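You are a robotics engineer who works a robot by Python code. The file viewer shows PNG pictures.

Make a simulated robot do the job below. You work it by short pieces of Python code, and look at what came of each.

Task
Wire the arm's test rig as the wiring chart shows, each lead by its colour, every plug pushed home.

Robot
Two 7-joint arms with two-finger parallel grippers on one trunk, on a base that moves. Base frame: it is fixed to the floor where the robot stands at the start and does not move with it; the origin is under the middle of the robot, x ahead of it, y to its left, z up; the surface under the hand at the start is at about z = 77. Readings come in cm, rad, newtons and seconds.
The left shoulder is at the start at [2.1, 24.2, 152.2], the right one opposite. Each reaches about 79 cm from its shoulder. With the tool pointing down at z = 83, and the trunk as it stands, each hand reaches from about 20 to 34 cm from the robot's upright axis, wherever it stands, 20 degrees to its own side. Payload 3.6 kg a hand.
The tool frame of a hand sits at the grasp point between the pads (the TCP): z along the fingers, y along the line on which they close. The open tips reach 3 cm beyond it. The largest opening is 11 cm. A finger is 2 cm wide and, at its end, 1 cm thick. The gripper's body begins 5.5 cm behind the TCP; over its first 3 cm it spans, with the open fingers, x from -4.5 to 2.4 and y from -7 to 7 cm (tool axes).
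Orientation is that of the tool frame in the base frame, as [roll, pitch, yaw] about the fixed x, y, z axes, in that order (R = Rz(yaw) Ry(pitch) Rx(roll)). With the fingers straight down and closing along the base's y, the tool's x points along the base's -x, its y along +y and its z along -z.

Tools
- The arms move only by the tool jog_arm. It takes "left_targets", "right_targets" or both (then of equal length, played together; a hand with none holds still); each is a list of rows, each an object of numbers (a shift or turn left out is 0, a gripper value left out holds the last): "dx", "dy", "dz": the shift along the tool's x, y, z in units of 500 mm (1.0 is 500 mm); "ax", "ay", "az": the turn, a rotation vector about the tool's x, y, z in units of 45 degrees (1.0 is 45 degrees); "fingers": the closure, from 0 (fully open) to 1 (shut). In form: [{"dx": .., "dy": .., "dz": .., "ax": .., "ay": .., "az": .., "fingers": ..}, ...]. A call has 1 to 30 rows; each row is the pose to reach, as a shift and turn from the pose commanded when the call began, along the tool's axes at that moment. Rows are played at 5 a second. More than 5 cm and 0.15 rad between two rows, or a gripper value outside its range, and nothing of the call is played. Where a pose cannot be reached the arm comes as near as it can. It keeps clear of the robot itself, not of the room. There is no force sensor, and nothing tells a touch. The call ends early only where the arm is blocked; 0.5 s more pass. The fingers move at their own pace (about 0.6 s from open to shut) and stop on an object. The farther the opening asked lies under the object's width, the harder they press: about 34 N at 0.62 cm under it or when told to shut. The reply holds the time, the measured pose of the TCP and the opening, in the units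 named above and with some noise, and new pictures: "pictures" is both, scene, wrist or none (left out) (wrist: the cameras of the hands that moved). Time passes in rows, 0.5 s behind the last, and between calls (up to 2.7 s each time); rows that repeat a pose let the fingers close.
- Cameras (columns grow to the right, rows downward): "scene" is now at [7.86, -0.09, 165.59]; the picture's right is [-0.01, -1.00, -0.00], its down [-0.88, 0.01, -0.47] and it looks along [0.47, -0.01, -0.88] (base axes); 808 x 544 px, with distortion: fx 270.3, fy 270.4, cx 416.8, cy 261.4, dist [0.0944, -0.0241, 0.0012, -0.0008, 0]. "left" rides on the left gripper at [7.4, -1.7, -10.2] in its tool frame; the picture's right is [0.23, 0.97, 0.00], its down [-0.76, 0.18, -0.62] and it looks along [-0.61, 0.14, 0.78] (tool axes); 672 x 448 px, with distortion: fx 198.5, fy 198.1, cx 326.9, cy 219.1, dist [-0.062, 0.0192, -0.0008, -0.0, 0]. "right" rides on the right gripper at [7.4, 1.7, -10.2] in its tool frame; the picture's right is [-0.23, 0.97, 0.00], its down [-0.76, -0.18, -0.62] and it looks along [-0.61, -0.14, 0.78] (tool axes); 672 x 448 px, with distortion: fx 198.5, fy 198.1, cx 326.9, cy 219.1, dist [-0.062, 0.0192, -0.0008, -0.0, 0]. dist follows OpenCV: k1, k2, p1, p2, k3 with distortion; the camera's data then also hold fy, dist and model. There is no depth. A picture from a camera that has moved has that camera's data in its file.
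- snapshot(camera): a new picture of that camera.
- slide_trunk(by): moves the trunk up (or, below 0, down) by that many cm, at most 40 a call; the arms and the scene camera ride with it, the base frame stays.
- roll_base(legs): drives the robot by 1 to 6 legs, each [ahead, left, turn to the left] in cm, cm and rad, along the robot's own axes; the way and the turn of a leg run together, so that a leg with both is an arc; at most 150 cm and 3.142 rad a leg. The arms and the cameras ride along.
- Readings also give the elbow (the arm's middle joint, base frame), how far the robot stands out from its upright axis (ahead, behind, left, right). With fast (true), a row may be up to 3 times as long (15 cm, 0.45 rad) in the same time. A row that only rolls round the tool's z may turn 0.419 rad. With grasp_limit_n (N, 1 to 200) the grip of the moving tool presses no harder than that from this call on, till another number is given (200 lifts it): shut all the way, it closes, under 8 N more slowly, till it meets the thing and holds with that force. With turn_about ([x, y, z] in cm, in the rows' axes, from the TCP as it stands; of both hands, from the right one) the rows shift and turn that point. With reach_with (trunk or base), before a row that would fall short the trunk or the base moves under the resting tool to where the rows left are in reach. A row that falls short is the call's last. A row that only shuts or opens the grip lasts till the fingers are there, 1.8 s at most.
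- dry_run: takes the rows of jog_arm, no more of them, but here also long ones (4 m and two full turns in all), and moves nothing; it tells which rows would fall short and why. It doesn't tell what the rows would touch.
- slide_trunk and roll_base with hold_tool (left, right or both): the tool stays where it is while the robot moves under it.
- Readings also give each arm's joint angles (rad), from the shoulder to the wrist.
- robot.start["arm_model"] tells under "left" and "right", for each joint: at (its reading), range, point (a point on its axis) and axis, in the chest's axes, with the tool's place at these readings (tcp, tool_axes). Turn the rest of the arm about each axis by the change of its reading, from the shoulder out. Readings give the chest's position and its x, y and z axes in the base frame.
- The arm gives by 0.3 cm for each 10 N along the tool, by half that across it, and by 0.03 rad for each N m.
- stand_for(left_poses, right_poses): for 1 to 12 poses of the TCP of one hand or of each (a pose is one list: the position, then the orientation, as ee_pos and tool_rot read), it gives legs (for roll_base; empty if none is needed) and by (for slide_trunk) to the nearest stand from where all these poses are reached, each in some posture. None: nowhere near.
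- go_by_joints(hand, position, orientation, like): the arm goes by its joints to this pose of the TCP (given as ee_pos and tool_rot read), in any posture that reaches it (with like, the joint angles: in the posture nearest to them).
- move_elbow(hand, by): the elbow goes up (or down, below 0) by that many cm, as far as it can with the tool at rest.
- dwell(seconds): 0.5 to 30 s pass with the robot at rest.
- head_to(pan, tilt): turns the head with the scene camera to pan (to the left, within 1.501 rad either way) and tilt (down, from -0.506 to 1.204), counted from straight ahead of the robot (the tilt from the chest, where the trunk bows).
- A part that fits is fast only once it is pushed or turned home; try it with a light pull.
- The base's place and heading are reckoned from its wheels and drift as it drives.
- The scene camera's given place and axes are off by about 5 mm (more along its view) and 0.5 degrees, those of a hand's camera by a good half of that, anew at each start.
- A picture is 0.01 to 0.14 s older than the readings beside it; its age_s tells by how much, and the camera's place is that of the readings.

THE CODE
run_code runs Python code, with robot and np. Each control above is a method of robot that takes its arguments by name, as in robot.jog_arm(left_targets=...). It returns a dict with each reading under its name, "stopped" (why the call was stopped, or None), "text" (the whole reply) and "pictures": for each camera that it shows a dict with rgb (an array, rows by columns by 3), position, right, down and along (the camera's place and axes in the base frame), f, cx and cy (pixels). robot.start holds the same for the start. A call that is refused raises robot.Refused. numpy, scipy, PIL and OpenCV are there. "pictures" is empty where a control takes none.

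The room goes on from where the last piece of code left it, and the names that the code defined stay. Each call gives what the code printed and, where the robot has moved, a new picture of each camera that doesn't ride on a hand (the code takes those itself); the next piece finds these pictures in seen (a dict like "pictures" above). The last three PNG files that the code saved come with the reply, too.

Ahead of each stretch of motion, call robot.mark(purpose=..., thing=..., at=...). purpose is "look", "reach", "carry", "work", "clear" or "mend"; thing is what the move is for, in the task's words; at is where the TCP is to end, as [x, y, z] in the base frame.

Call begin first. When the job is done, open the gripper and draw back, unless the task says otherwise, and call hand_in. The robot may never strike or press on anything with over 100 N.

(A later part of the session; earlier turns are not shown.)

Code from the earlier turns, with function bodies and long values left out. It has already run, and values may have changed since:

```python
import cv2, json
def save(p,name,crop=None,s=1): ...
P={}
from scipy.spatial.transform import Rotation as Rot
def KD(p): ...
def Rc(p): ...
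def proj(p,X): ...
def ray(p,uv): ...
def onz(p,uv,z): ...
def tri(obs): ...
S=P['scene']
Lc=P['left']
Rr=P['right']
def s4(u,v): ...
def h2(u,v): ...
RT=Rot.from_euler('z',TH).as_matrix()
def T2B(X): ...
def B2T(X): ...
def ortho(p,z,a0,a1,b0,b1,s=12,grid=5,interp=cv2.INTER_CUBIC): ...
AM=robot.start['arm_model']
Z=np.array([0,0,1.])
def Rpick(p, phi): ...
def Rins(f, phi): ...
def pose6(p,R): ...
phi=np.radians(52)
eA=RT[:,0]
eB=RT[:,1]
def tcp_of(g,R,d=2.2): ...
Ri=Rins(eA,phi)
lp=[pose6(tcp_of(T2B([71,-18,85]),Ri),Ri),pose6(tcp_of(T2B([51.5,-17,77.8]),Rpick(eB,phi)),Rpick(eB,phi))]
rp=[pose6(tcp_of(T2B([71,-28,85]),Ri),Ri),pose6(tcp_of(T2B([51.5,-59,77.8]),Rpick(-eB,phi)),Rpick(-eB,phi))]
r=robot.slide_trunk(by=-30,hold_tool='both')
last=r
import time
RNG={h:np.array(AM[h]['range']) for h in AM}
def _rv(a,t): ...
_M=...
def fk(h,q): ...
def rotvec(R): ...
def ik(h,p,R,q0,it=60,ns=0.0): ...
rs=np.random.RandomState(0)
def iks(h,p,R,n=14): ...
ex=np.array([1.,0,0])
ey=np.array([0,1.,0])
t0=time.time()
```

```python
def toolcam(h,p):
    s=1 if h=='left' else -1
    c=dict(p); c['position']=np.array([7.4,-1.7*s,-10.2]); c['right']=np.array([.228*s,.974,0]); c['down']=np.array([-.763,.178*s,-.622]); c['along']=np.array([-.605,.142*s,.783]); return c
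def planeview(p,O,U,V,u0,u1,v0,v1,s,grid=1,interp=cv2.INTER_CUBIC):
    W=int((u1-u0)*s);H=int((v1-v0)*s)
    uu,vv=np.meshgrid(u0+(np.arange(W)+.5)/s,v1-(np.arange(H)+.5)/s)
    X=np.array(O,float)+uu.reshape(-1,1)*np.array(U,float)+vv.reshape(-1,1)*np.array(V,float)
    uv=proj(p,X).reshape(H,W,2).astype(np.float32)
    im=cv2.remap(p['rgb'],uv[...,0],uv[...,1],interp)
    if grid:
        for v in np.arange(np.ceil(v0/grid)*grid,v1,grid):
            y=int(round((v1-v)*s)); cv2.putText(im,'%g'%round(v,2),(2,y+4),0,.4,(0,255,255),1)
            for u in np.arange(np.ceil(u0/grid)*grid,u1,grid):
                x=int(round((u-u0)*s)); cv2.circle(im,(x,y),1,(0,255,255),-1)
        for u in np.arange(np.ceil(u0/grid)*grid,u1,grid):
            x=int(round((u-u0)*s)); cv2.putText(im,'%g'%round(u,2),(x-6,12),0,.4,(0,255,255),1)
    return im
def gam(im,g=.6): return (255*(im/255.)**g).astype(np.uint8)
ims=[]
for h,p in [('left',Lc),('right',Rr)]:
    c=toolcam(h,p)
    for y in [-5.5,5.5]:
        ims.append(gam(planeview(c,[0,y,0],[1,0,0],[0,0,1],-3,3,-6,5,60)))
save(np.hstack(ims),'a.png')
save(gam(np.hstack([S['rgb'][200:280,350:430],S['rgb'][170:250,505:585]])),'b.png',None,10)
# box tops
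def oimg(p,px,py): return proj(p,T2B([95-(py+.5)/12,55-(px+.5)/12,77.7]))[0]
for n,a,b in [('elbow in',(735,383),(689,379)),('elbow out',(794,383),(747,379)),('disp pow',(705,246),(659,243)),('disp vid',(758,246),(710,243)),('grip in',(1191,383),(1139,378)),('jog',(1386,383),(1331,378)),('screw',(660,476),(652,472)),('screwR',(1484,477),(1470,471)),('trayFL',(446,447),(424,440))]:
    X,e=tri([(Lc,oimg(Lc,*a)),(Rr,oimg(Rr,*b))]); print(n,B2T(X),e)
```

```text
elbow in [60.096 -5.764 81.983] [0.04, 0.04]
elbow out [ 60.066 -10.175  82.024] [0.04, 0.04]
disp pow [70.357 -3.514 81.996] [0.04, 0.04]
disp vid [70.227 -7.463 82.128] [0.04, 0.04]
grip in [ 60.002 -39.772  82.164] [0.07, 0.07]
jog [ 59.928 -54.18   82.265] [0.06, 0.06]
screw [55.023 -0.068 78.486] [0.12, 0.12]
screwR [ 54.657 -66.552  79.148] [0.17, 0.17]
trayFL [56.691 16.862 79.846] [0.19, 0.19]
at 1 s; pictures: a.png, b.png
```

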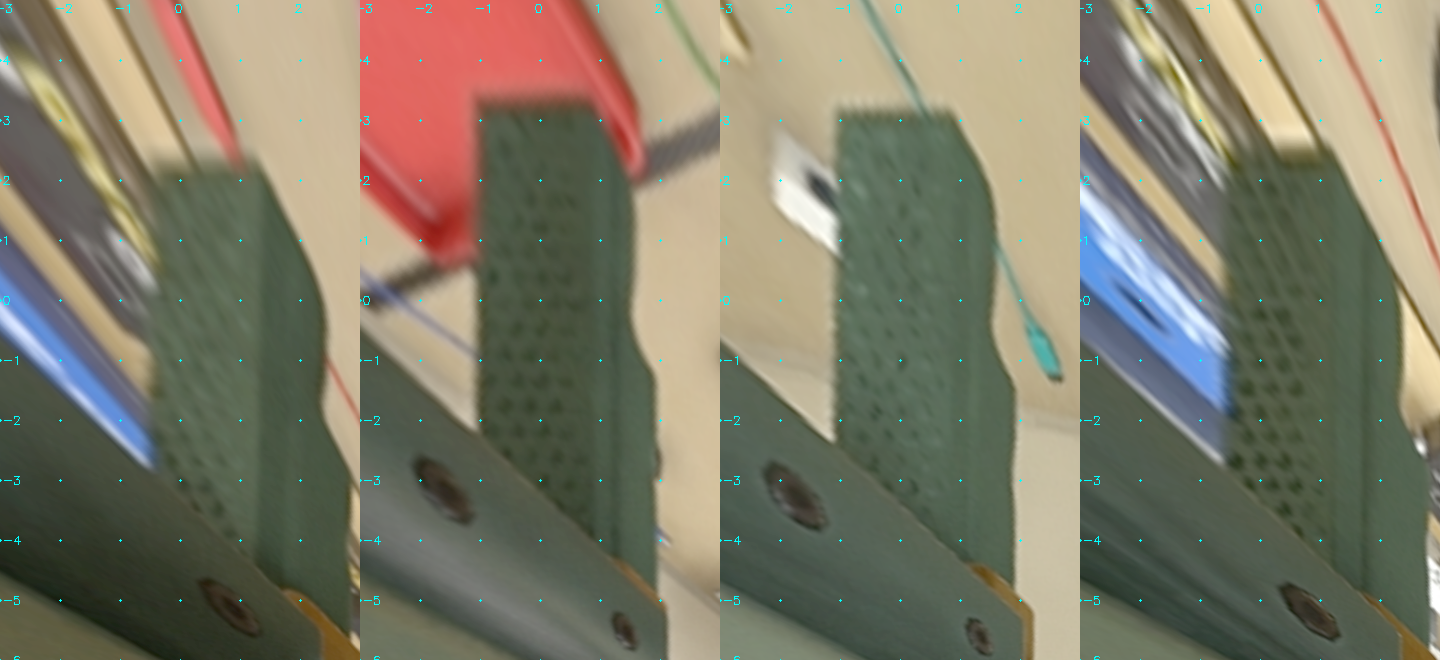

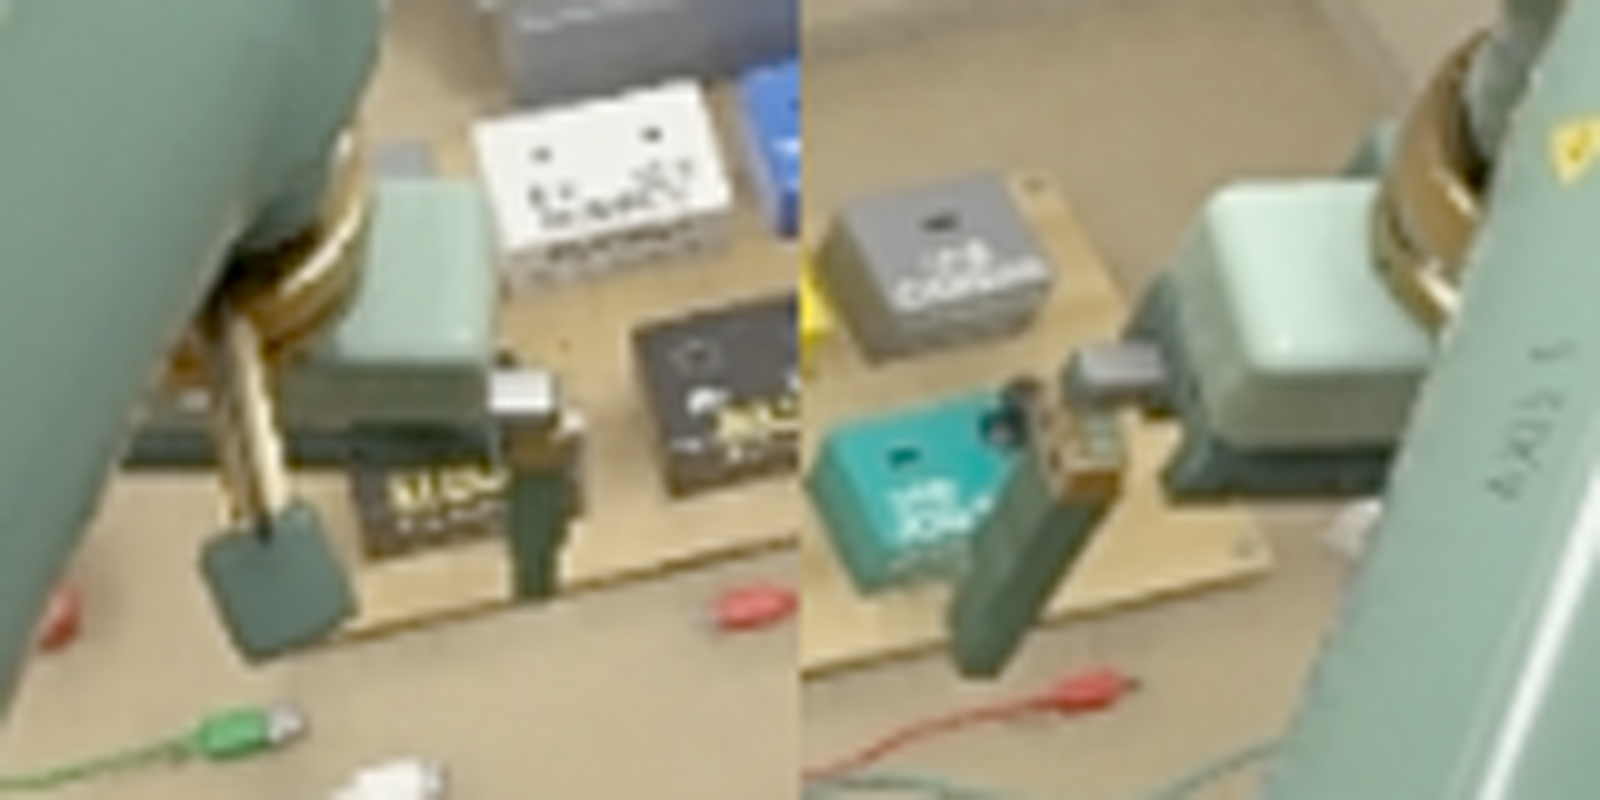

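```python
from scipy.spatial.transform import Slerp
def pose(h,r=None):
    r=r or last
    return np.array(r[h+'_ee_pos'],float),Rot.from_euler('xyz',r[h+'_tool_rot']).as_matrix()
def rows_of(p0,R0,poses,fing=None):
    out=[]
    for i,(p,R) in enumerate(poses):
        d=R0.T@(p-p0)/50; a=Rot.from_matrix(R0.T@R).as_rotvec()/(np.pi/4)
        row=dict(dx=float(d[0]),dy=float(d[1]),dz=float(d[2]),ax=float(a[0]),ay=float(a[1]),az=float(a[2]))
        if fing is not None and fing[i] is not None: row['fingers']=float(fing[i])
        out.append(row)
    return out
def interp(A,B,n):
    w=Rot.from_matrix(A[1].T@B[1]).as_rotvec()
    return [(A[0]+(B[0]-A[0])*t,A[1]@Rot.from_rotvec(w*t).as_matrix()) for t in np.arange(1,n+1)/n]
phi=np.radians(46)
ch=np.array(last['chest position'])
def emu(g,R,ar,br,zc): return (tcp_of(g,R,2.3)-[ar,br,zc]+ch,R)
for zc in [132,126,120]:
  for ar in [10,15]:
    for ap in [51.5,35]:
      res=[]
      for h,s in [('left',1),('right',-1)]:
        A=pose(h); B=emu([ap,21*s,84],Rpick(ey*s,phi),ar,0,zc); C=emu([ap,21*s,77.8],Rpick(ey*s,phi),ar,0,zc)
        D=emu([ap+3,16*s,92],Rins(ex,phi),ar,0,zc); E=emu([70.3,5*s,83.5],Rins(ex,phi),ar,0,zc)
        ps=interp(A,B,8)+interp(B,C,2)+interp(C,D,8)+interp(D,E,4)
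        r=robot.dry_run(**{h+'_targets':rows_of(*A,ps)}); res.append(r['text'].replace('\n',' | ')[:330])
      print(zc,ar,ap,*res,sep='\n   ')
```

```text
132
   10
   51.5
   every row is in reach
   right hand would fall short: row 19, 20, 21, 22 (row 19: the arm would meet the robot's body; short by 3.2 cm and 0.0 rad; another posture of the arm reaches the last pose; with reach_with the robot looks for a place from which the rows are in reach)
132
   10
   35
   every row is in reach
   right hand would fall short: row 18, 19, 20, 21, 22 (row 18: the arm would meet the robot's body; short by 0.5 cm and 0.07 rad; another posture of the arm reaches the last pose; with reach_with the robot looks for a place from which the rows are in reach)
132
   15
   51.5
   every row is in reach
   right hand would fall short: row 19, 20, 21, 22 (row 19: the arm would meet the robot's body; short by 3.5 cm and 0.0 rad; another posture of the arm reaches the last pose; with reach_with the robot looks for a place from which the rows are in reach)
132
   15
   35
   left hand would fall short: row 17, 18 (row 17: the arm would meet the robot's body; short by 0.7 cm and 0.105 rad; another posture of the arm reaches the last pose; with reach_with the robot looks for a place from which the rows are in reach)
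   right hand would fall short: row 17, 18, 19, 20, 21, 22 (row 17: the arm would meet the robot's body; short by 1.0 cm and 0.14 rad; another posture of the arm reaches the last pose; with reach_with the robot looks for a place from which the rows are in reach)
126
   10
   51.5
   every row is in reach
   right hand would fall short: row 20, 21, 22 (row 20: the arm would meet the robot's body; short by 3.0 cm and 0.0 rad; another posture of the arm reaches the last pose; with reach_with the robot looks for a place from which the rows are in reach)
126
   10
   35
   left hand would fall short: row 18 (row 18: joint 4 at its end (1 is at the shoulder); short by 1.8 cm and 0.262 rad; another posture of the arm reaches the last pose; with reach_with the robot looks for a place from which the rows are in reach)
   right hand would fall short: row 18, 20, 21, 22 (row 18: joint 4, 7 at its end (1 is at the shoulder); short by 1.8 cm and 0.262 rad; another posture of the arm reaches the last pose; with reach_with the robot looks for a place from which the rows are in reach)
126
   15
   51.5
   every row is in reach
   right hand would fall short: row 20, 21, 22 (row 20: the arm would meet the robot's body; short by 3.2 cm and 0.0 rad; another posture of the arm reaches the last pose; with reach_with the robot looks for a place from which the rows are in reach)
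126
   15
   35
   left hand would fall short: row 15, 16, 17, 18, 19 (row 15: the arm would meet the robot's body; short by 0.9 cm and 0.122 rad; another posture of the arm reaches the last pose; with reach_with the robot looks for a place from which the rows are in reach)
   right hand would fall short: row 8, 16, 17, 18, 19, 20, 21, 22 (row 8: joint 5, 6 at its end (1 is at the shoulder); short by 1.4 cm and 0.087 rad; another posture of the arm reaches the last pose; with reach_with the robot looks for a place from which the rows are in reach)
120
   10
   51.5
   every row is in reach
   right hand would fall short: row 21, 22 (row 21: the arm would meet the robot's body; short by 2.8 cm and 0.0 rad; another posture of the arm reaches the last pose; with reach_with the robot looks for a place from which the rows are in reach)
120
   10
   35
   left hand would fall short: row 16, 17, 18, 19 (row 16: joint 4 at its end (1 is at the shoulder); short by 1.7 cm and 0.244 rad; another posture of the arm reaches the last pose; with reach_with the robot looks for a place from which the rows are in reach)
   right hand would fall short: row 6, 7, 8, 9, 16, 17, 18, 19, 21, 22 (row 6: joint 5, 6 at its end (1 is at the shoulder); short by 1.3 cm and 0.087 rad; another posture of the arm reaches the last pose; with reach_with the robot looks for a place from which the rows are in reach)
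120
   15
   51.5
   every row is in reach
   right hand would fall short: row 8, 21, 22 (row 8: joint 5, 6 at its end (1 is at the shoulder); short by 1.5 cm and 0.157 rad; another posture of the arm reaches the last pose; with reach_with the robot looks for a place from which the rows are in reach)
120
   15
   35
   left hand would fall short: row 14, 15, 16, 17, 18, 19 (row 14: the arm would meet the robot's body; short by 1.4 cm and 0.209 rad; another posture of the arm reaches the last pose; with reach_with the robot looks for a place from which the rows are in reach)
   right hand would fall short: row 6, 7, 8, 9, 10, 13, 14, 15, 16, 17, 18, 19, 21, 22 (row 6: joint 5, 6 at its end (1 is at the shoulder); short by 2.3 cm and 0.14 rad; another posture of the arm reaches the last pose; with reach_with the robot looks for a place from which the rows are in reach)
at 1 s; pictures: scene
```

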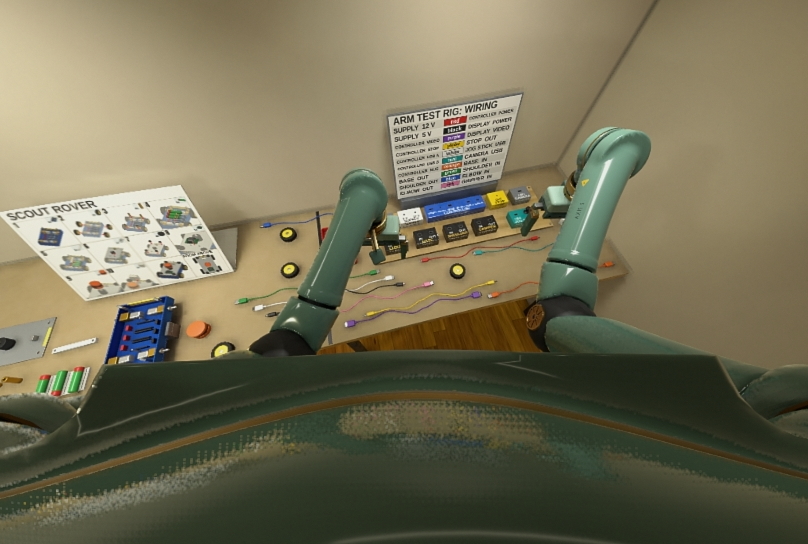

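```python
for zc,ar in [(130,12),(126,12)]:
  for ph in [42,46]:
    for half in [21,23]:
      kw={}
      for h,s in [('left',1),('right',-1)]:
        f=np.radians(ph); ap=51.5
        A=pose(h); B=emu([ap,(half+2)*s,84],Rpick(ey*s,f),ar,0,zc); C=emu([ap,half*s,77.8],Rpick(ey*s,f),ar,0,zc)
        D=emu([ap+3,16*s,95],Rins(ex,f),ar,0,zc); E=emu([70.3,8*s,83.5],Rins(ex,f),ar,0,zc)
        ps=interp(A,B,8)+interp(B,C,2)+interp(C,D,8)+interp(D,E,4)
        kw[h+'_targets']=rows_of(*A,ps)
      print(zc,ar,ph,half,robot.dry_run(**kw)['text'].replace('\n',' | ')[:500])
save(Rr['rgb'][130:220,280:400],'a.png',None,12)
save(Lc['rgb'][140:190,40:200],'b.png',None,10)
```

```text
130 12 42 21 right hand would fall short: row 19, 20, 21, 22 (row 19: the arm would meet the robot's body; short by 1.2 cm and 0.0 rad; another posture of the arm reaches the last pose; with reach_with the robot looks for a place from which the rows are in reach)
130 12 42 23 right hand would fall short: row 19, 20, 21, 22 (row 19: the arm would meet the robot's body; short by 1.2 cm and 0.0 rad; another posture of the arm reaches the last pose; with reach_with the robot looks for a place from which the rows are in reach)
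130 12 46 21 right hand would fall short: row 20, 21, 22 (row 20: the arm would meet the robot's body; short by 3.6 cm and 0.0 rad; another posture of the arm reaches the last pose; with reach_with the robot looks for a place from which the rows are in reach)
130 12 46 23 right hand would fall short: row 20, 21, 22 (row 20: the arm would meet the robot's body; short by 3.6 cm and 0.0 rad; another posture of the arm reaches the last pose; with reach_with the robot looks for a place from which the rows are in reach)
126 12 42 21 right hand would fall short: row 20, 21, 22 (row 20: the arm would meet the robot's body; short by 2.5 cm and 0.0 rad; another posture of the arm reaches the last pose; with reach_with the robot looks for a place from which the rows are in reach)
126 12 42 23 right hand would fall short: row 20, 21, 22 (row 20: the arm would meet the robot's body; short by 2.5 cm and 0.0 rad; another posture of the arm reaches the last pose; with reach_with the robot looks for a place from which the rows are in reach)
126 12 46 21 right hand would fall short: row 21, 22 (row 21: the arm would meet the robot's body; short by 5.2 cm and 0.0 rad; another posture of the arm reaches the last pose; with reach_with the robot looks for a place from which the rows are in reach)
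126 12 46 23 right hand would fall short: row 21, 22 (row 21: the arm would meet the robot's body; short by 5.2 cm and 0.0 rad; another posture of the arm reaches the last pose; with reach_with the robot looks for a place from which the rows are in reach)
at 1 s; pictures: scene, a.png, b.png
```

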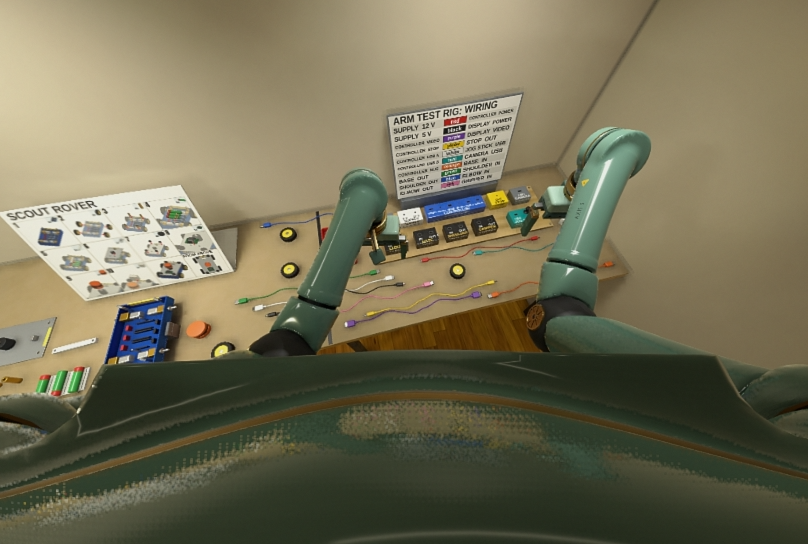

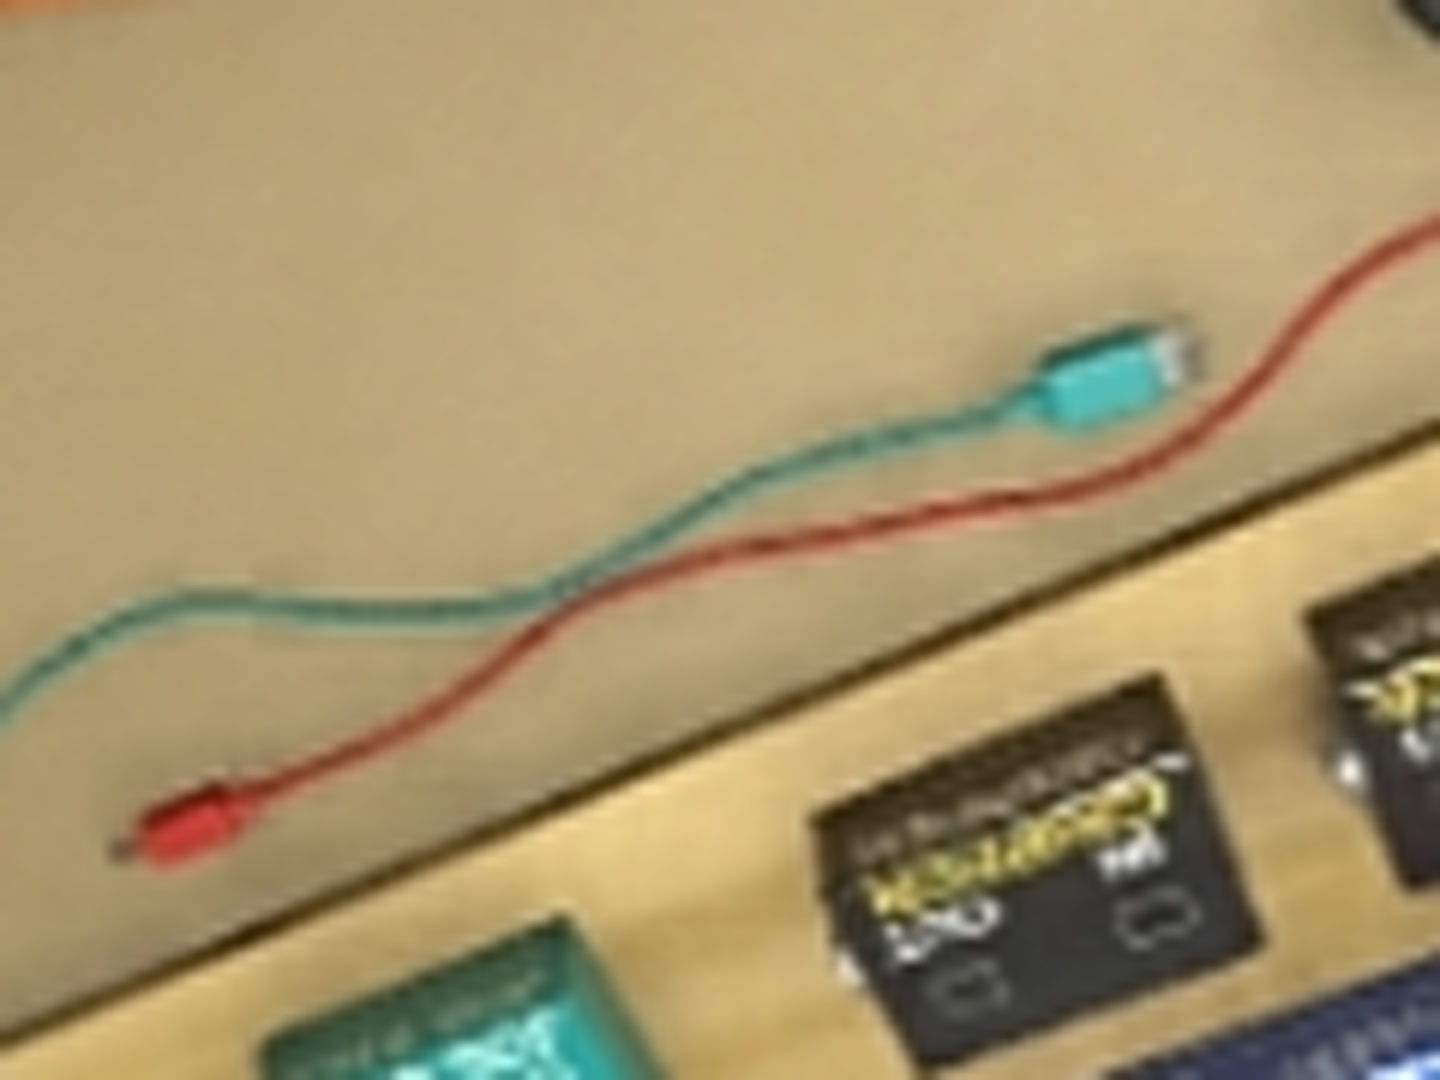

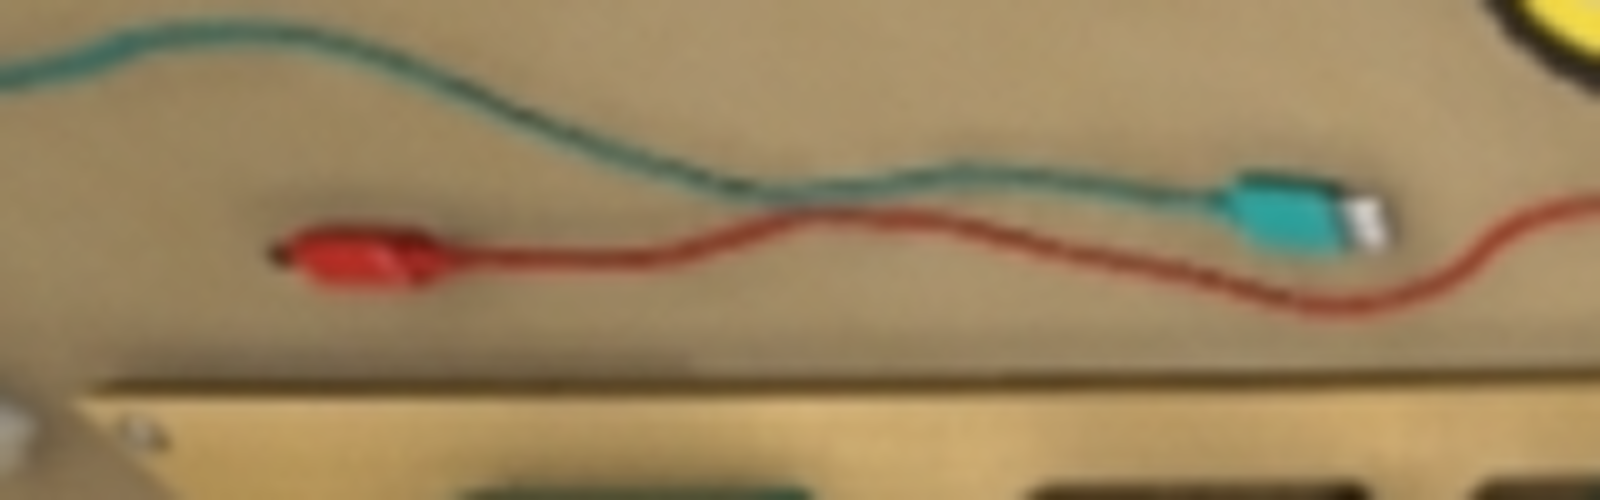

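```python
from scipy.interpolate import CubicSpline,PchipInterpolator
from scipy.spatial.transform import RotationSpline
LOG=[]
def ang(A,B): return np.linalg.norm(rotvec(A.T@B))
def build(ways,step=4.0,astep=0.125,ease=True,nmin=2):
    # ways: {hand:[start,(p,R),...]} equal counts; gives {hand:[(p,R)...]}, and the waypoint parameter of each row
    hs=list(ways); m=len(ways[hs[0]])
    c=[max(max(np.linalg.norm(ways[h][i+1][0]-ways[h][i][0])/step,ang(ways[h][i][1],ways[h][i+1][1])/astep) for h in hs) for i in range(m-1)]
    s=np.r_[0,np.cumsum(np.maximum(c,.3))]; F={}
    for h in hs:
        W=ways[h]; Pp=PchipInterpolator(s,np.array([w[0] for w in W])) if m>2 else (lambda t,W=W:W[0][0]+np.outer(np.array(t)/s[-1],W[1][0]-W[0][0]))
        rv=np.array([Rot.from_matrix(W[0][1].T@w[1]).as_rotvec() for w in W])
        Pr=PchipInterpolator(s,rv) if m>2 else (lambda t,rv=rv:np.outer(np.array(t)/s[-1],rv[1]))
        F[h]=(Pp,Pr,W[0][1])
    t=np.linspace(0,s[-1],400); cost=np.zeros(399)
    for h in hs:
        X=F[h][0](t); Q=Rot.from_rotvec(F[h][1](t))
        cost=np.maximum(cost,np.maximum(np.linalg.norm(np.diff(X,axis=0),axis=1)/step,(Q[:-1].inv()*Q[1:]).magnitude()/astep))
    C=np.r_[0,np.cumsum(cost+1e-9)]; L=C[-1]
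    if ease and L>2.2:
        n=int(np.ceil(L-1.1)); w=np.r_[.5,np.ones(max(n,1)),.6]
        if L>5: n=int(np.ceil(L-1.5)); w=np.r_[.5,np.ones(n),.7,.3]
    else: w=np.ones(max(nmin,int(np.ceil(L))))
    tt=np.interp(np.cumsum(w)/w.sum()*L,C,t); tt[-1]=s[-1]
    out={h:[(x,F[h][2]@Rot.from_rotvec(v).as_matrix()) for x,v in zip(F[h][0](tt),F[h][1](tt))] for h in hs}
    return out,np.interp(tt,s,np.arange(m))
def gapf(g): return float(np.clip(1-g/11.0,0,1))
CMD={}
def upd(r):
    global last
    last=r; LOG.append({k:v for k,v in r.items() if k not in('pictures',)})
def brief(r=None):
    r=r or last
    extra=[l for l in r['text'].split('\n') if not any(l.startswith(k) for k in ['time','left_','right_','trunk travel','robot x','stands out','chest ','head pan'])]
    print('t',r['time'],'stopped',r['stopped'],extra,'chest',r['chest position'],'base',r['robot x, y, heading'])
    for h in ['left','right']: print(' ',h,B2T(r[h+'_ee_pos']).round(2),'gap',r[h+'_finger_gap'],'q',np.round(r[h+'_joint angles'],2),'elbow',B2T(r[h+'_elbow']).round(0))
def move(gaps=None,dry=False,step=4.0,astep=.125,frm='meas',check=True,lim=None,**ways):
    # ways: left=[(p,R),..]; gaps: {hand: gap or list of gaps for each waypoint}
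    st={h:(pose(h) if frm=='meas' else CMD[h]) for h in ways}
    ps,u=build({h:[st[h]]+list(ways[h]) for h in ways},step,astep); n=len(u); fg={}
    for h in ways:
        g=(gaps or {}).get(h)
        if g is None: fg[h]=[None]*n
        elif np.isscalar(g): fg[h]=[gapf(g)]*n
        else: fg[h]=[gapf(v) for v in np.interp(u,np.arange(len(g)+1),np.r_[last[h+'_finger_gap'],g])]
    k=int(np.ceil(n/30)); idx=np.array_split(np.arange(n),k)
    if check or dry:
        sel=list(range(n)) if n<=30 else list(np.unique(np.linspace(0,n-1,30).round().astype(int)))
        t=robot.dry_run(**{h+'_targets':rows_of(*st[h],[ps[h][i] for i in sel]) for h in ways})['text']
        if dry or 'every row is in reach' not in t:
            print('DRY',n,t); return None
    for ii in idx:
        kw={h+'_targets':rows_of(*st[h],[ps[h][i] for i in ii],[fg[h][i] for i in ii]) for h in ways}
        if lim: kw['grasp_limit_n']=lim
        r=robot.jog_arm(**kw); upd(r)
        for h in ways: st[h]=ps[h][ii[-1]]; CMD[h]=st[h]
        if r['stopped'] or 'out of reach' in r['text']: print('!!',r['stopped'],r['text']); break
    return r
PICS=[]
def snap(c,n=1):
    ps=[robot.snapshot(camera=c)['pictures'][c] for i in range(n)]
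    p=dict(ps[-1]); p['rgb']=np.mean([q['rgb'] for q in ps],0).round().astype(np.uint8); p['cam']=c; p['rd']=LOG[-1] if LOG else None; p['id']=len(PICS); PICS.append(p); return p
upd(last); ch=np.array(last['chest position'])
robot.mark(purpose='reach',thing='red lead',at=[54.4,-4.4,79.5])
W={h:[emu([51.5,23*s,91],Rpick(ey*s+.1*ex,phi),13,0,128)] for h,s in [('left',1),('right',-1)]}
r=move(gaps={'left':[2.6],'right':[2.6]},**W)
if r:
    brief()
    r=robot.slide_trunk(by=-23.5); upd(r); print(r['text'])
    l=snap('left');rr=snap('right'); save(l,'a.png',None,2); save(rr,'b.png',None,2)
```

```text
!! None time: 2.4
left_ee_pos: [39.85, 11.58, 111.48]
left_tool_rot: [3.007, -0.173, 2.773]
left_finger_gap: 8.4
left_joint angles: [0.367, -0.157, -0.34, 1.497, 1.108, -2.847, 1.206]
left_elbow: [15.96, 18.13, 123.67]
left hand out of reach, approached as far as the arm can: row 5 (row 5: the arm would meet the robot's body; short by 1.0 cm and 0.122 rad)
right_ee_pos: [42.17, -28.76, 114.7]
right_tool_rot: [-2.986, -0.228, -2.668]
right_finger_gap: 8.41
right_joint angles: [0.431, -0.199, 0.216, 1.583, 1.412, 2.697, 1.152]
right_elbow: [17.78, -18.75, 124.96]
left joints allow a turn about the tool's z of: [4.363, 0.0]
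right joints allow a turn about the tool's z of: [1.92, 0.0]
trunk travel left (down, up): [-62.8, 13.5]
robot x, y, heading: [0.16, -0.02, -0.002]
stands out: [49.7, 27.6, 30.3, 34.4]
chest position: [0.26, -0.08, 151.67]
chest axes: [[1.0, 0.0, -0.0046], [0.0, 1.0, 0.0002], [0.0046, -0.0002, 1.0]]
head pan, tilt: [-0.012, 1.08]
t 2.4 stopped None ["left hand out of reach, approached as far as the arm can: row 5 (row 5: the arm would meet the robot's body; short by 1.0 cm and 0.122 rad)", "left joints allow a turn about the tool's z of: [4.363, 0.0]", "right joints allow a turn about the tool's z of: [1.92, 0.0]"] chest [0.26, -0.08, 151.67] base [0.16, -0.02, -0.002]
  left [ 41.45   1.96 111.48] gap 8.4 q [ 0.37 -0.16 -0.34  1.5   1.11 -2.85  1.21] elbow [ 20.  14. 124.]
  right [ 34.29 -37.81 114.7 ] gap 8.41 q [ 0.43 -0.2   0.22  1.58  1.41  2.7   1.15] elbow [ 13. -22. 125.]
time: 5.8
left_ee_pos: [39.46, 11.68, 85.44]
left_tool_rot: [3.034, -0.232, 2.768]
left_finger_gap: 8.4
left_joint angles: [0.365, -0.152, -0.346, 1.511, 1.131, -2.861, 1.227]
left_elbow: [16.16, 18.7, 99.0]
right_ee_pos: [42.22, -28.81, 91.19]
right_tool_rot: [-2.988, -0.226, -2.67]
right_finger_gap: 8.41
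right_joint angles: [0.422, -0.195, 0.19, 1.71, 1.283, 2.852, 0.995]
right_elbow: [17.94, -18.56, 99.8]
trunk travel left (down, up): [-39.3, 37.0]
robot x, y, heading: [0.16, -0.02, -0.002]
stands out: [49.5, 27.6, 30.2, 34.4]
chest position: [2.76, 0.02, 127.93]
chest axes: [[0.997, 0.0, -0.0772], [0.0, 1.0, 0.0001], [0.0772, -0.0001, 0.997]]
head pan, tilt: [-0.012, 1.08]
at 6 s; pictures: scene, a.png, b.png
```

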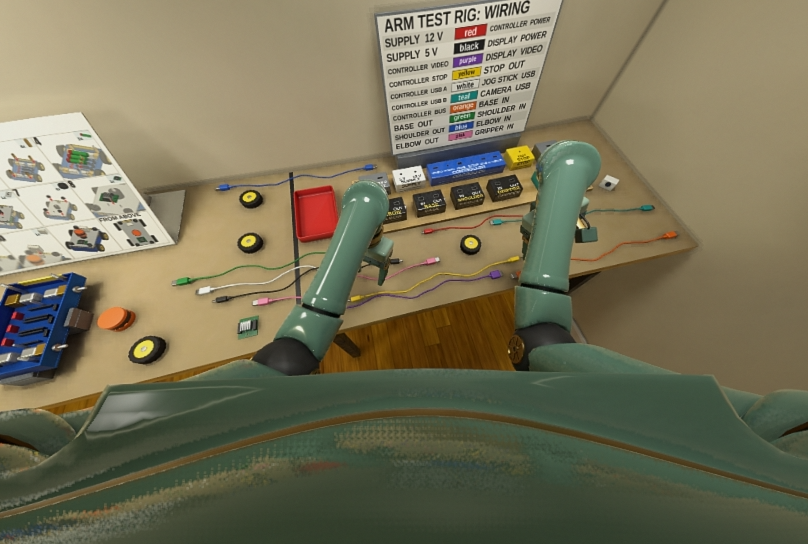

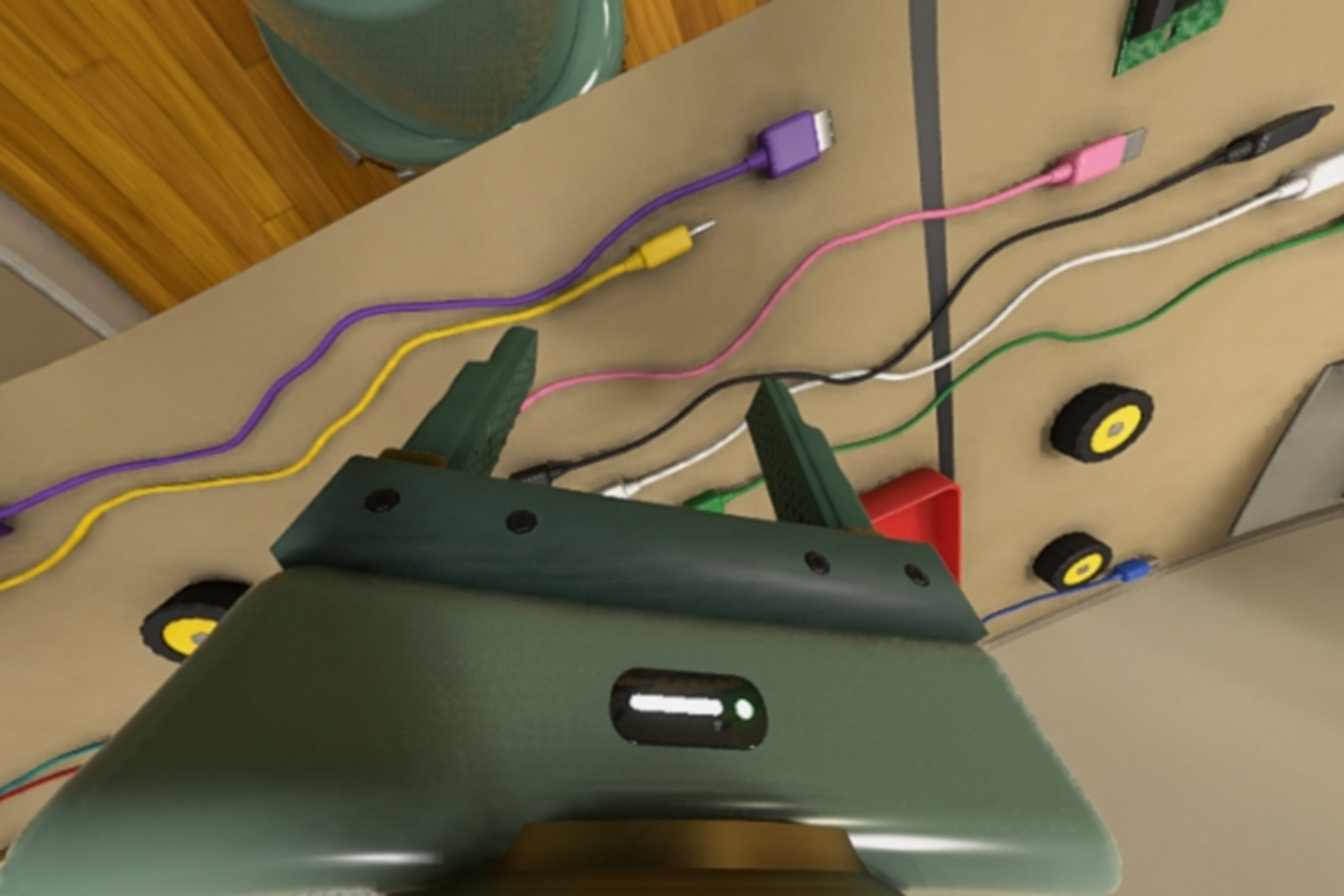

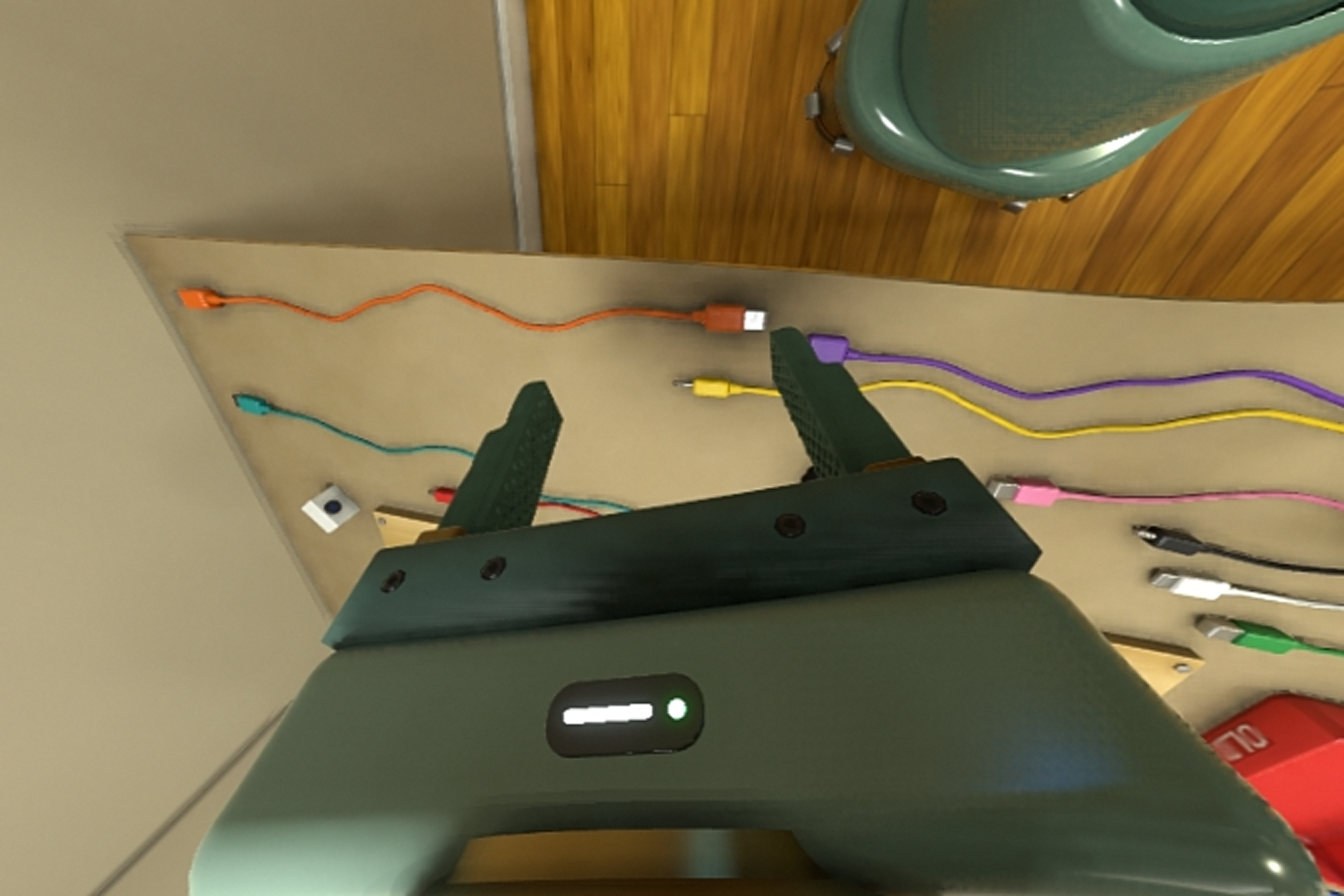

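```python
def chest(r=None):
    r=r or last; return np.array(r['chest position'],float),Rot.from_matrix(np.array(r['chest axes']).T).as_matrix()
def inchest(pR,C=None):
    c,Q=C or chest(); return Q.T@(pR[0]-c),Q.T@pR[1]
for h in ['left','right']:
    x,R,pts,_=fk(h,last[h+'_joint angles']); p,Rm=inchest(pose(h)); print(h,x-p,rotvec(R.T@Rm))
def follow(h,q,poses):
    Q=[]
    for p,R in poses:
        q,e,pts=ik(h,p,R,q); Q.append((q,e,pts))
    return Q
r0,r1=LOG[0],LOG[1]
for h in ['left','right']:
    A=inchest(pose(h,r0),chest(r0));B=inchest(pose(h,r1),chest(r1))
    Q=follow(h,r0[h+'_joint angles'],interp(A,B,10)); print(h,Q[-1][0],r1[h+'_joint angles'])
def selfmotion(h,p,R,q,n=40,d=.12):
    out=[]
    for sg in (-1,1):
        qq=np.array(q);prev=None;o=[]
        for k in range(n):
            x,Rx,pts,axs=fk(h,qq);J=np.r_[np.cross(axs,x-pts).T/20,axs.T]; v=np.linalg.svd(J)[2][-1]
            if prev is None: v=v*np.sign(v[2])*sg
            elif v@prev<0: v=-v
            prev=v; q2,e,pts=ik(h,p,R,qq+v*d*2)
            if e>1e-3 or np.linalg.norm(q2-qq)<.03: break
            qq=q2;o.append((qq,pts[3]))
        out=o[::-1]+out if sg<0 else out+o
    return out
def chest_at(zc,ar,br=0):
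    t=max(0,(152-zc))*0.0772/24; return np.array([ar+2.6*(152-zc)/24,br,zc]),Rot.from_euler('y',t).as_matrix()
for zc,ar,hz in [(128,10,77.8),(128,10,86),(134,13,77.8),(134,13,86)]:
    R=Rpick(ey,phi); p,Rc_=inchest((tcp_of([51.5,21,hz],R,2.3),R),chest_at(zc,ar))
    o=iks('left',p,Rc_,10); o=[t for t in o if t[1][5]<0]
    print(zc,ar,hz)
    if o:
        for q,e in selfmotion('left',p,Rc_,o[0][1])[::2]: print('   ',q.round(2),e.round(0))
```

```text
left [-0.049 -0.002 -0.024] [-0.001  0.    -0.001]
right [-0.114  0.074  0.006] [-0.002  0.001  0.001]
left [ 0.355 -0.181 -0.314  1.493  1.03  -2.805  1.142] [0.367, -0.157, -0.34, 1.497, 1.108, -2.847, 1.206]
right [ 0.42  -0.169  0.181  1.584  1.419  2.739  1.149] [0.431, -0.199, 0.216, 1.583, 1.412, 2.697, 1.152]
128 10 77.8
    [ 1.34 -0.07 -2.54  1.09  1.98 -1.65  0.31] [32. 20. -9.]
    [ 1.26  0.02 -2.33  1.09  1.86 -1.82  0.36] [ 31.  23. -11.]
    [ 1.11  0.12 -2.01  1.09  1.68 -2.07  0.41] [ 29.  25. -15.]
    [ 0.94  0.17 -1.67  1.09  1.49 -2.29  0.41] [ 27.  27. -19.]
    [ 0.76  0.16 -1.34  1.09  1.26 -2.46  0.35] [ 24.  26. -22.]
    [ 0.62  0.1  -1.04  1.09  0.97 -2.51  0.21] [ 21.  25. -25.]
    [ 0.51  0.02 -0.8   1.09  0.64 -2.45  0.01] [ 19.  23. -26.]
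    [ 0.42 -0.08 -0.58  1.09  0.31 -2.35 -0.2 ] [ 17.  20. -27.]
    [ 0.37 -0.19 -0.37  1.09 -0.02 -2.2  -0.4 ] [ 15.  17. -27.]
    [ 0.33 -0.37 -0.06  1.09 -0.49 -1.95 -0.65] [ 14.  13. -27.]
128 10 86
    [ 1.6  -0.02 -2.54  1.42  2.1  -1.69  0.41] [33. 22. -1.]
    [ 1.47  0.12 -2.28  1.42  2.   -1.98  0.52] [33. 26. -5.]
    [ 1.31  0.23 -2.01  1.42  1.94 -2.29  0.64] [32. 29. -9.]
    [ 1.05  0.29 -1.62  1.42  1.96 -2.78  0.84] [ 28.  30. -15.]
134 13 77.8
    [ 1.11 -0.11 -2.54  0.86  1.89 -1.61  0.25] [ 29.  19. -16.]
    [ 1.03 -0.02 -2.27  0.86  1.7  -1.77  0.29] [ 28.  21. -18.]
    [ 0.91  0.05 -1.93  0.86  1.46 -1.95  0.29] [ 26.  23. -20.]
    [ 0.76  0.08 -1.59  0.86  1.2  -2.09  0.24] [ 24.  24. -23.]
    [ 0.63  0.06 -1.26  0.86  0.91 -2.16  0.14] [ 21.  23. -25.]
    [ 0.46 -0.03 -0.82  0.86  0.43 -2.14 -0.08] [ 18.  21. -27.]
    [ 0.39 -0.13 -0.56  0.86  0.09 -2.05 -0.25] [ 16.  19. -28.]
    [ 0.34 -0.23 -0.3   0.86 -0.24 -1.93 -0.41] [ 15.  16. -28.]
    [ 0.32 -0.35 -0.04  0.86 -0.57 -1.78 -0.54] [ 14.  13. -27.]
134 13 86
    [ 1.4  -0.04 -2.54  1.3   1.99 -1.67  0.44] [32. 21. -8.]
    [ 1.29  0.09 -2.29  1.3   1.88 -1.92  0.52] [ 31.  25. -11.]
    [ 1.12  0.2  -1.99  1.3   1.76 -2.21  0.59] [ 29.  28. -15.]
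    [ 0.83  0.25 -1.51  1.3   1.59 -2.62  0.64] [ 25.  29. -21.]
    [ 0.63  0.21 -1.19  1.3   1.42 -2.83  0.6 ] [ 21.  28. -24.]
    [ 0.49  0.13 -0.94  1.3   1.1  -2.82  0.4 ] [ 18.  26. -27.]
    [ 0.4   0.05 -0.76  1.3   0.77 -2.71  0.16] [ 16.  24. -28.]
    [ 0.32 -0.04 -0.6   1.3   0.44 -2.56 -0.09] [ 14.  21. -29.]
    [ 0.26 -0.15 -0.43  1.3   0.12 -2.39 -0.32] [ 12.  18. -29.]
    [ 0.22 -0.27 -0.26  1.3  -0.2  -2.21 -0.54] [ 11.  15. -29.]
    [ 0.2  -0.37 -0.12  1.3  -0.44 -2.05 -0.68] [ 10.  13. -28.]
at 6 s; pictures: none, as the robot has not moved
```

```python
def mirror(q): return None
def best_posture(h,p,R,q3=2.15,sg6=None):
    o=iks(h,p,R,16); res=[]
    for s6 in (-1,1):
        oo=[t for t in o if np.sign(t[1][5])==s6]
        for t in oo[:3]:
            sm=selfmotion(h,p,R,t[1])
            if not sm: continue
            q,e=min(sm,key=lambda t:abs(abs(t[0][2])-q3))
            if abs(abs(q[2])-q3)<.15: res.append((q,e)); break
    return res
for h,s in [('left',1),('right',-1)]:
    C=chest_at(128,10)
    def E(g,R): return inchest((tcp_of(g,R,2.3),R),C)
    A=E([51.5,23*s,88],Rpick(ey*s+.1*ex,phi)); B=E([51.5,21*s,77.8],Rpick(ey*s,phi)); B2=E([51.5,20*s,85],Rpick(ey*s,phi)); D=E([58,16*s,95],Rins(ex,phi)); F=E([70.3,8*s,83.5],Rins(ex,phi))
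    for q,e in best_posture(h,*A):
        print(h,q.round(2),e.round(0))
        Q=follow(h,q,interp(A,B,4)+interp(B,B2,4)+interp(B2,D,16)+interp(D,F,4))
        for t in Q[3::4]: print('     ',t[0].round(2),round(t[1],3),t[2][3].round(0))
        c,Rc_=chest(); q0=np.array(last[h+'_joint angles'])
        print('   joint path',np.array([c+Rc_@fk(h,q0+(q-q0)*t)[0] for t in np.linspace(0,1,6)]).round(0).tolist())
```

```text
left [ 1.47  0.26 -2.18  1.58 -2.69  2.12  2.24] [32. 30. -5.]
      [ 1.17  0.09 -2.14  1.09 -2.69  1.98  2.24] 0.0 [ 30.  25. -13.]
      [ 1.36  0.15 -2.14  1.36 -2.65  2.13  2.24] 0.0 [32. 26. -8.]
      [ 1.34  0.38 -1.88  1.6  -2.75  2.03  2.66] 0.0 [31. 33. -8.]
      [ 1.21  0.58 -1.59  1.78 -2.83  1.91  2.97] 0.08 [ 28.  39. -10.]
      [ 0.81  0.71 -0.99  1.88 -2.83  1.73  2.97] 0.334 [ 21.  43. -16.]
      [ 0.16  0.49 -0.25  2.03 -2.83  1.27  2.97] 0.483 [  9.  38. -27.]
      [ 0.57  0.1  -0.46  1.07 -2.83  0.77  2.97] 0.419 [ 21.  26. -25.]
   joint path [[39.0, 12.0, 85.0], [53.0, 3.0, 95.0], [56.0, -12.0, 112.0], [39.0, -23.0, 109.0], [33.0, -7.0, 88.0], [41.0, 21.0, 90.0]]
right [ 1.45  0.27 -2.16  1.58  1.91 -2.15  0.56] [ 32. -30.  -5.]
      [ 1.16  0.1  -2.12  1.09  1.74 -1.99  0.39] 0.0 [ 30. -25. -14.]
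      [ 1.35  0.15 -2.12  1.36  1.95 -2.15  0.57] 0.0 [ 32. -27.  -8.]
      [ 1.42  0.35 -2.01  1.6   1.77 -1.9   0.85] 0.0 [ 32. -32.  -6.]
      [ 1.44  0.54 -1.92  1.83  1.5  -1.69  1.18] 0.0 [ 30. -38.  -5.]
      [ 1.38  0.68 -1.84  2.01  1.15 -1.56  1.6 ] 0.0 [ 27. -42.  -6.]
      [ 1.26  0.75 -1.75  2.12  0.76 -1.59  2.11] 0.0 [ 25. -43.  -8.]
      [ 1.16  0.25 -1.8   1.21  0.61 -1.07  1.89] 0.0 [ 30. -29. -13.]
   joint path [[42.0, -29.0, 91.0], [57.0, -28.0, 114.0], [58.0, -1.0, 133.0], [42.0, 22.0, 120.0], [34.0, 9.0, 93.0], [41.0, -21.0, 90.0]]
right [ 1.4   0.3  -2.09  1.58 -2.83  2.24  2.14] [ 32. -31.  -7.]
      [ 1.13  0.12 -2.03  1.09 -2.83  2.05  2.17] 0.0 [ 30. -25. -15.]
      [ 1.31  0.18 -2.05  1.36 -2.79  2.22  2.16] 0.0 [ 32. -27.  -9.]
      [ 1.29  0.4  -1.81  1.6  -2.83  2.09  2.6 ] 0.0 [ 30. -34.  -9.]
      [ 1.21  0.58 -1.59  1.78 -2.83  1.91  2.97] 0.08 [ 28. -39. -10.]
      [ 0.81  0.71 -0.99  1.88 -2.83  1.73  2.97] 0.333 [ 21. -43. -16.]
      [ 0.16  0.49 -0.25  2.03 -2.83  1.27  2.97] 0.482 [  9. -38. -27.]
      [ 0.57  0.1  -0.46  1.07 -2.83  0.77  2.97] 0.419 [ 21. -26. -25.]
   joint path [[42.0, -29.0, 91.0], [46.0, -31.0, 113.0], [36.0, -17.0, 130.0], [22.0, -2.0, 122.0], [24.0, -5.0, 99.0], [41.0, -21.0, 90.0]]
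at 6 s; pictures: none, as the robot has not moved
```

```python
from scipy.optimize import minimize
C=chest_at(128,10); c,Rch=chest()
TG={}
for h,s in [('left',1),('right',-1)]:
    R=Rpick(ey*s+.1*ex,phi); A=inchest((tcp_of([51.5,23*s,88],R,2.3),R),C)
    q,e,pts=ik(h,*A,[1.45,0.27,-2.16,1.58,1.91,-2.15,0.56]); TG[h]=(q,c+Rch@A[0],Rch@A[1]); print(h,q,e)
def jpath(h,qa,qb,n=9): return np.array([c+Rch@fk(h,qa+(qb-qa)*t)[0] for t in np.linspace(0,1,n)])
def dev(X):
    d=X[-1]-X[0]; t=np.clip((X-X[0])@d/(d@d+1e-9),0,1); return np.linalg.norm(X-X[0]-np.outer(t,d),axis=1).max(), min(X[0,2],X[-1,2])-X[:,2].min()
X=jpath('left',np.array(last['left_joint angles']),TG['left'][0]); print(X.round(0).tolist(),dev(X))
q0=np.array(last['right_joint angles']);q1=TG['right'][0]
def cost(qm):
    X1=jpath('right',q0,qm,7);X2=jpath('right',qm,q1,7); X=np.r_[X1,X2]
    L=np.linalg.norm(np.diff(X,axis=0),axis=1).sum()
    return L+5*max(0,dev(X1)[0]-12)+5*max(0,dev(X2)[0]-12)+10*max(0,89-X[:,2].min())+5*(np.linalg.norm(qm-q0)+np.linalg.norm(qm-q1))+5*max(0,X[:,0].max()-62)+3*max(0,X[:,1].max()+5)
best=None
for k in range(6):
    o=minimize(cost,(q0+q1)/2+rs.randn(7)*.4,method='Powell',bounds=[(a+.2,b-.2) for a,b in RNG['right']],options=dict(maxfev=1500))
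    if best is None or o.fun<best.fun: best=o
qm=best.x; print(best.fun,qm)
for a,b in [(q0,qm),(qm,q1)]:
    X=jpath('right',a,b); print(X.round(0).tolist(),dev(X))
print(fk('right',qm)[2][3])
```

```text
left [ 1.451  0.269 -2.161  1.58   1.914 -2.15   0.564] 2.8281437778817037e-06
right [ 1.451  0.27  -2.16   1.58   1.913 -2.15   0.564] 2.563320445465077e-06
[[39.0, 12.0, 85.0], [42.0, 7.0, 89.0], [43.0, 3.0, 92.0], [43.0, 1.0, 93.0], [42.0, 1.0, 92.0], [41.0, 3.0, 91.0], [41.0, 8.0, 90.0], [41.0, 14.0, 89.0], [41.0, 21.0, 90.0]] (np.float64(13.399080215229175), np.float64(0.0))
code13:19: OptimizeWarning: Initial guess is not within the specified bounds
  o=minimize(cost,(q0+q1)/2+rs.randn(7)*.4,method='Powell',bounds=[(a+.2,b-.2) for a,b in RNG['right']],options=dict(maxfev=1500))
156.03037146876702 [ 0.509  1.156  0.025  1.241  2.477 -1.559  0.723]
[[42.0, -29.0, 91.0], [44.0, -42.0, 95.0], [48.0, -51.0, 102.0], [54.0, -56.0, 110.0], [59.0, -56.0, 116.0], [62.0, -54.0, 119.0], [61.0, -51.0, 120.0], [57.0, -50.0, 118.0], [50.0, -52.0, 117.0]] (np.float64(11.797822881839686), np.float64(0.0))
[[50.0, -52.0, 117.0], [51.0, -43.0, 109.0], [51.0, -35.0, 102.0], [49.0, -27.0, 98.0], [45.0, -21.0, 94.0], [43.0, -18.0, 91.0], [40.0, -17.0, 89.0], [40.0, -19.0, 89.0], [41.0, -21.0, 90.0]] (np.float64(5.391403614687296), np.float64(0.9044607323962452))
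[ 10.592 -52.74   -9.477]
at 6 s; pictures: none, as the robot has not moved
```

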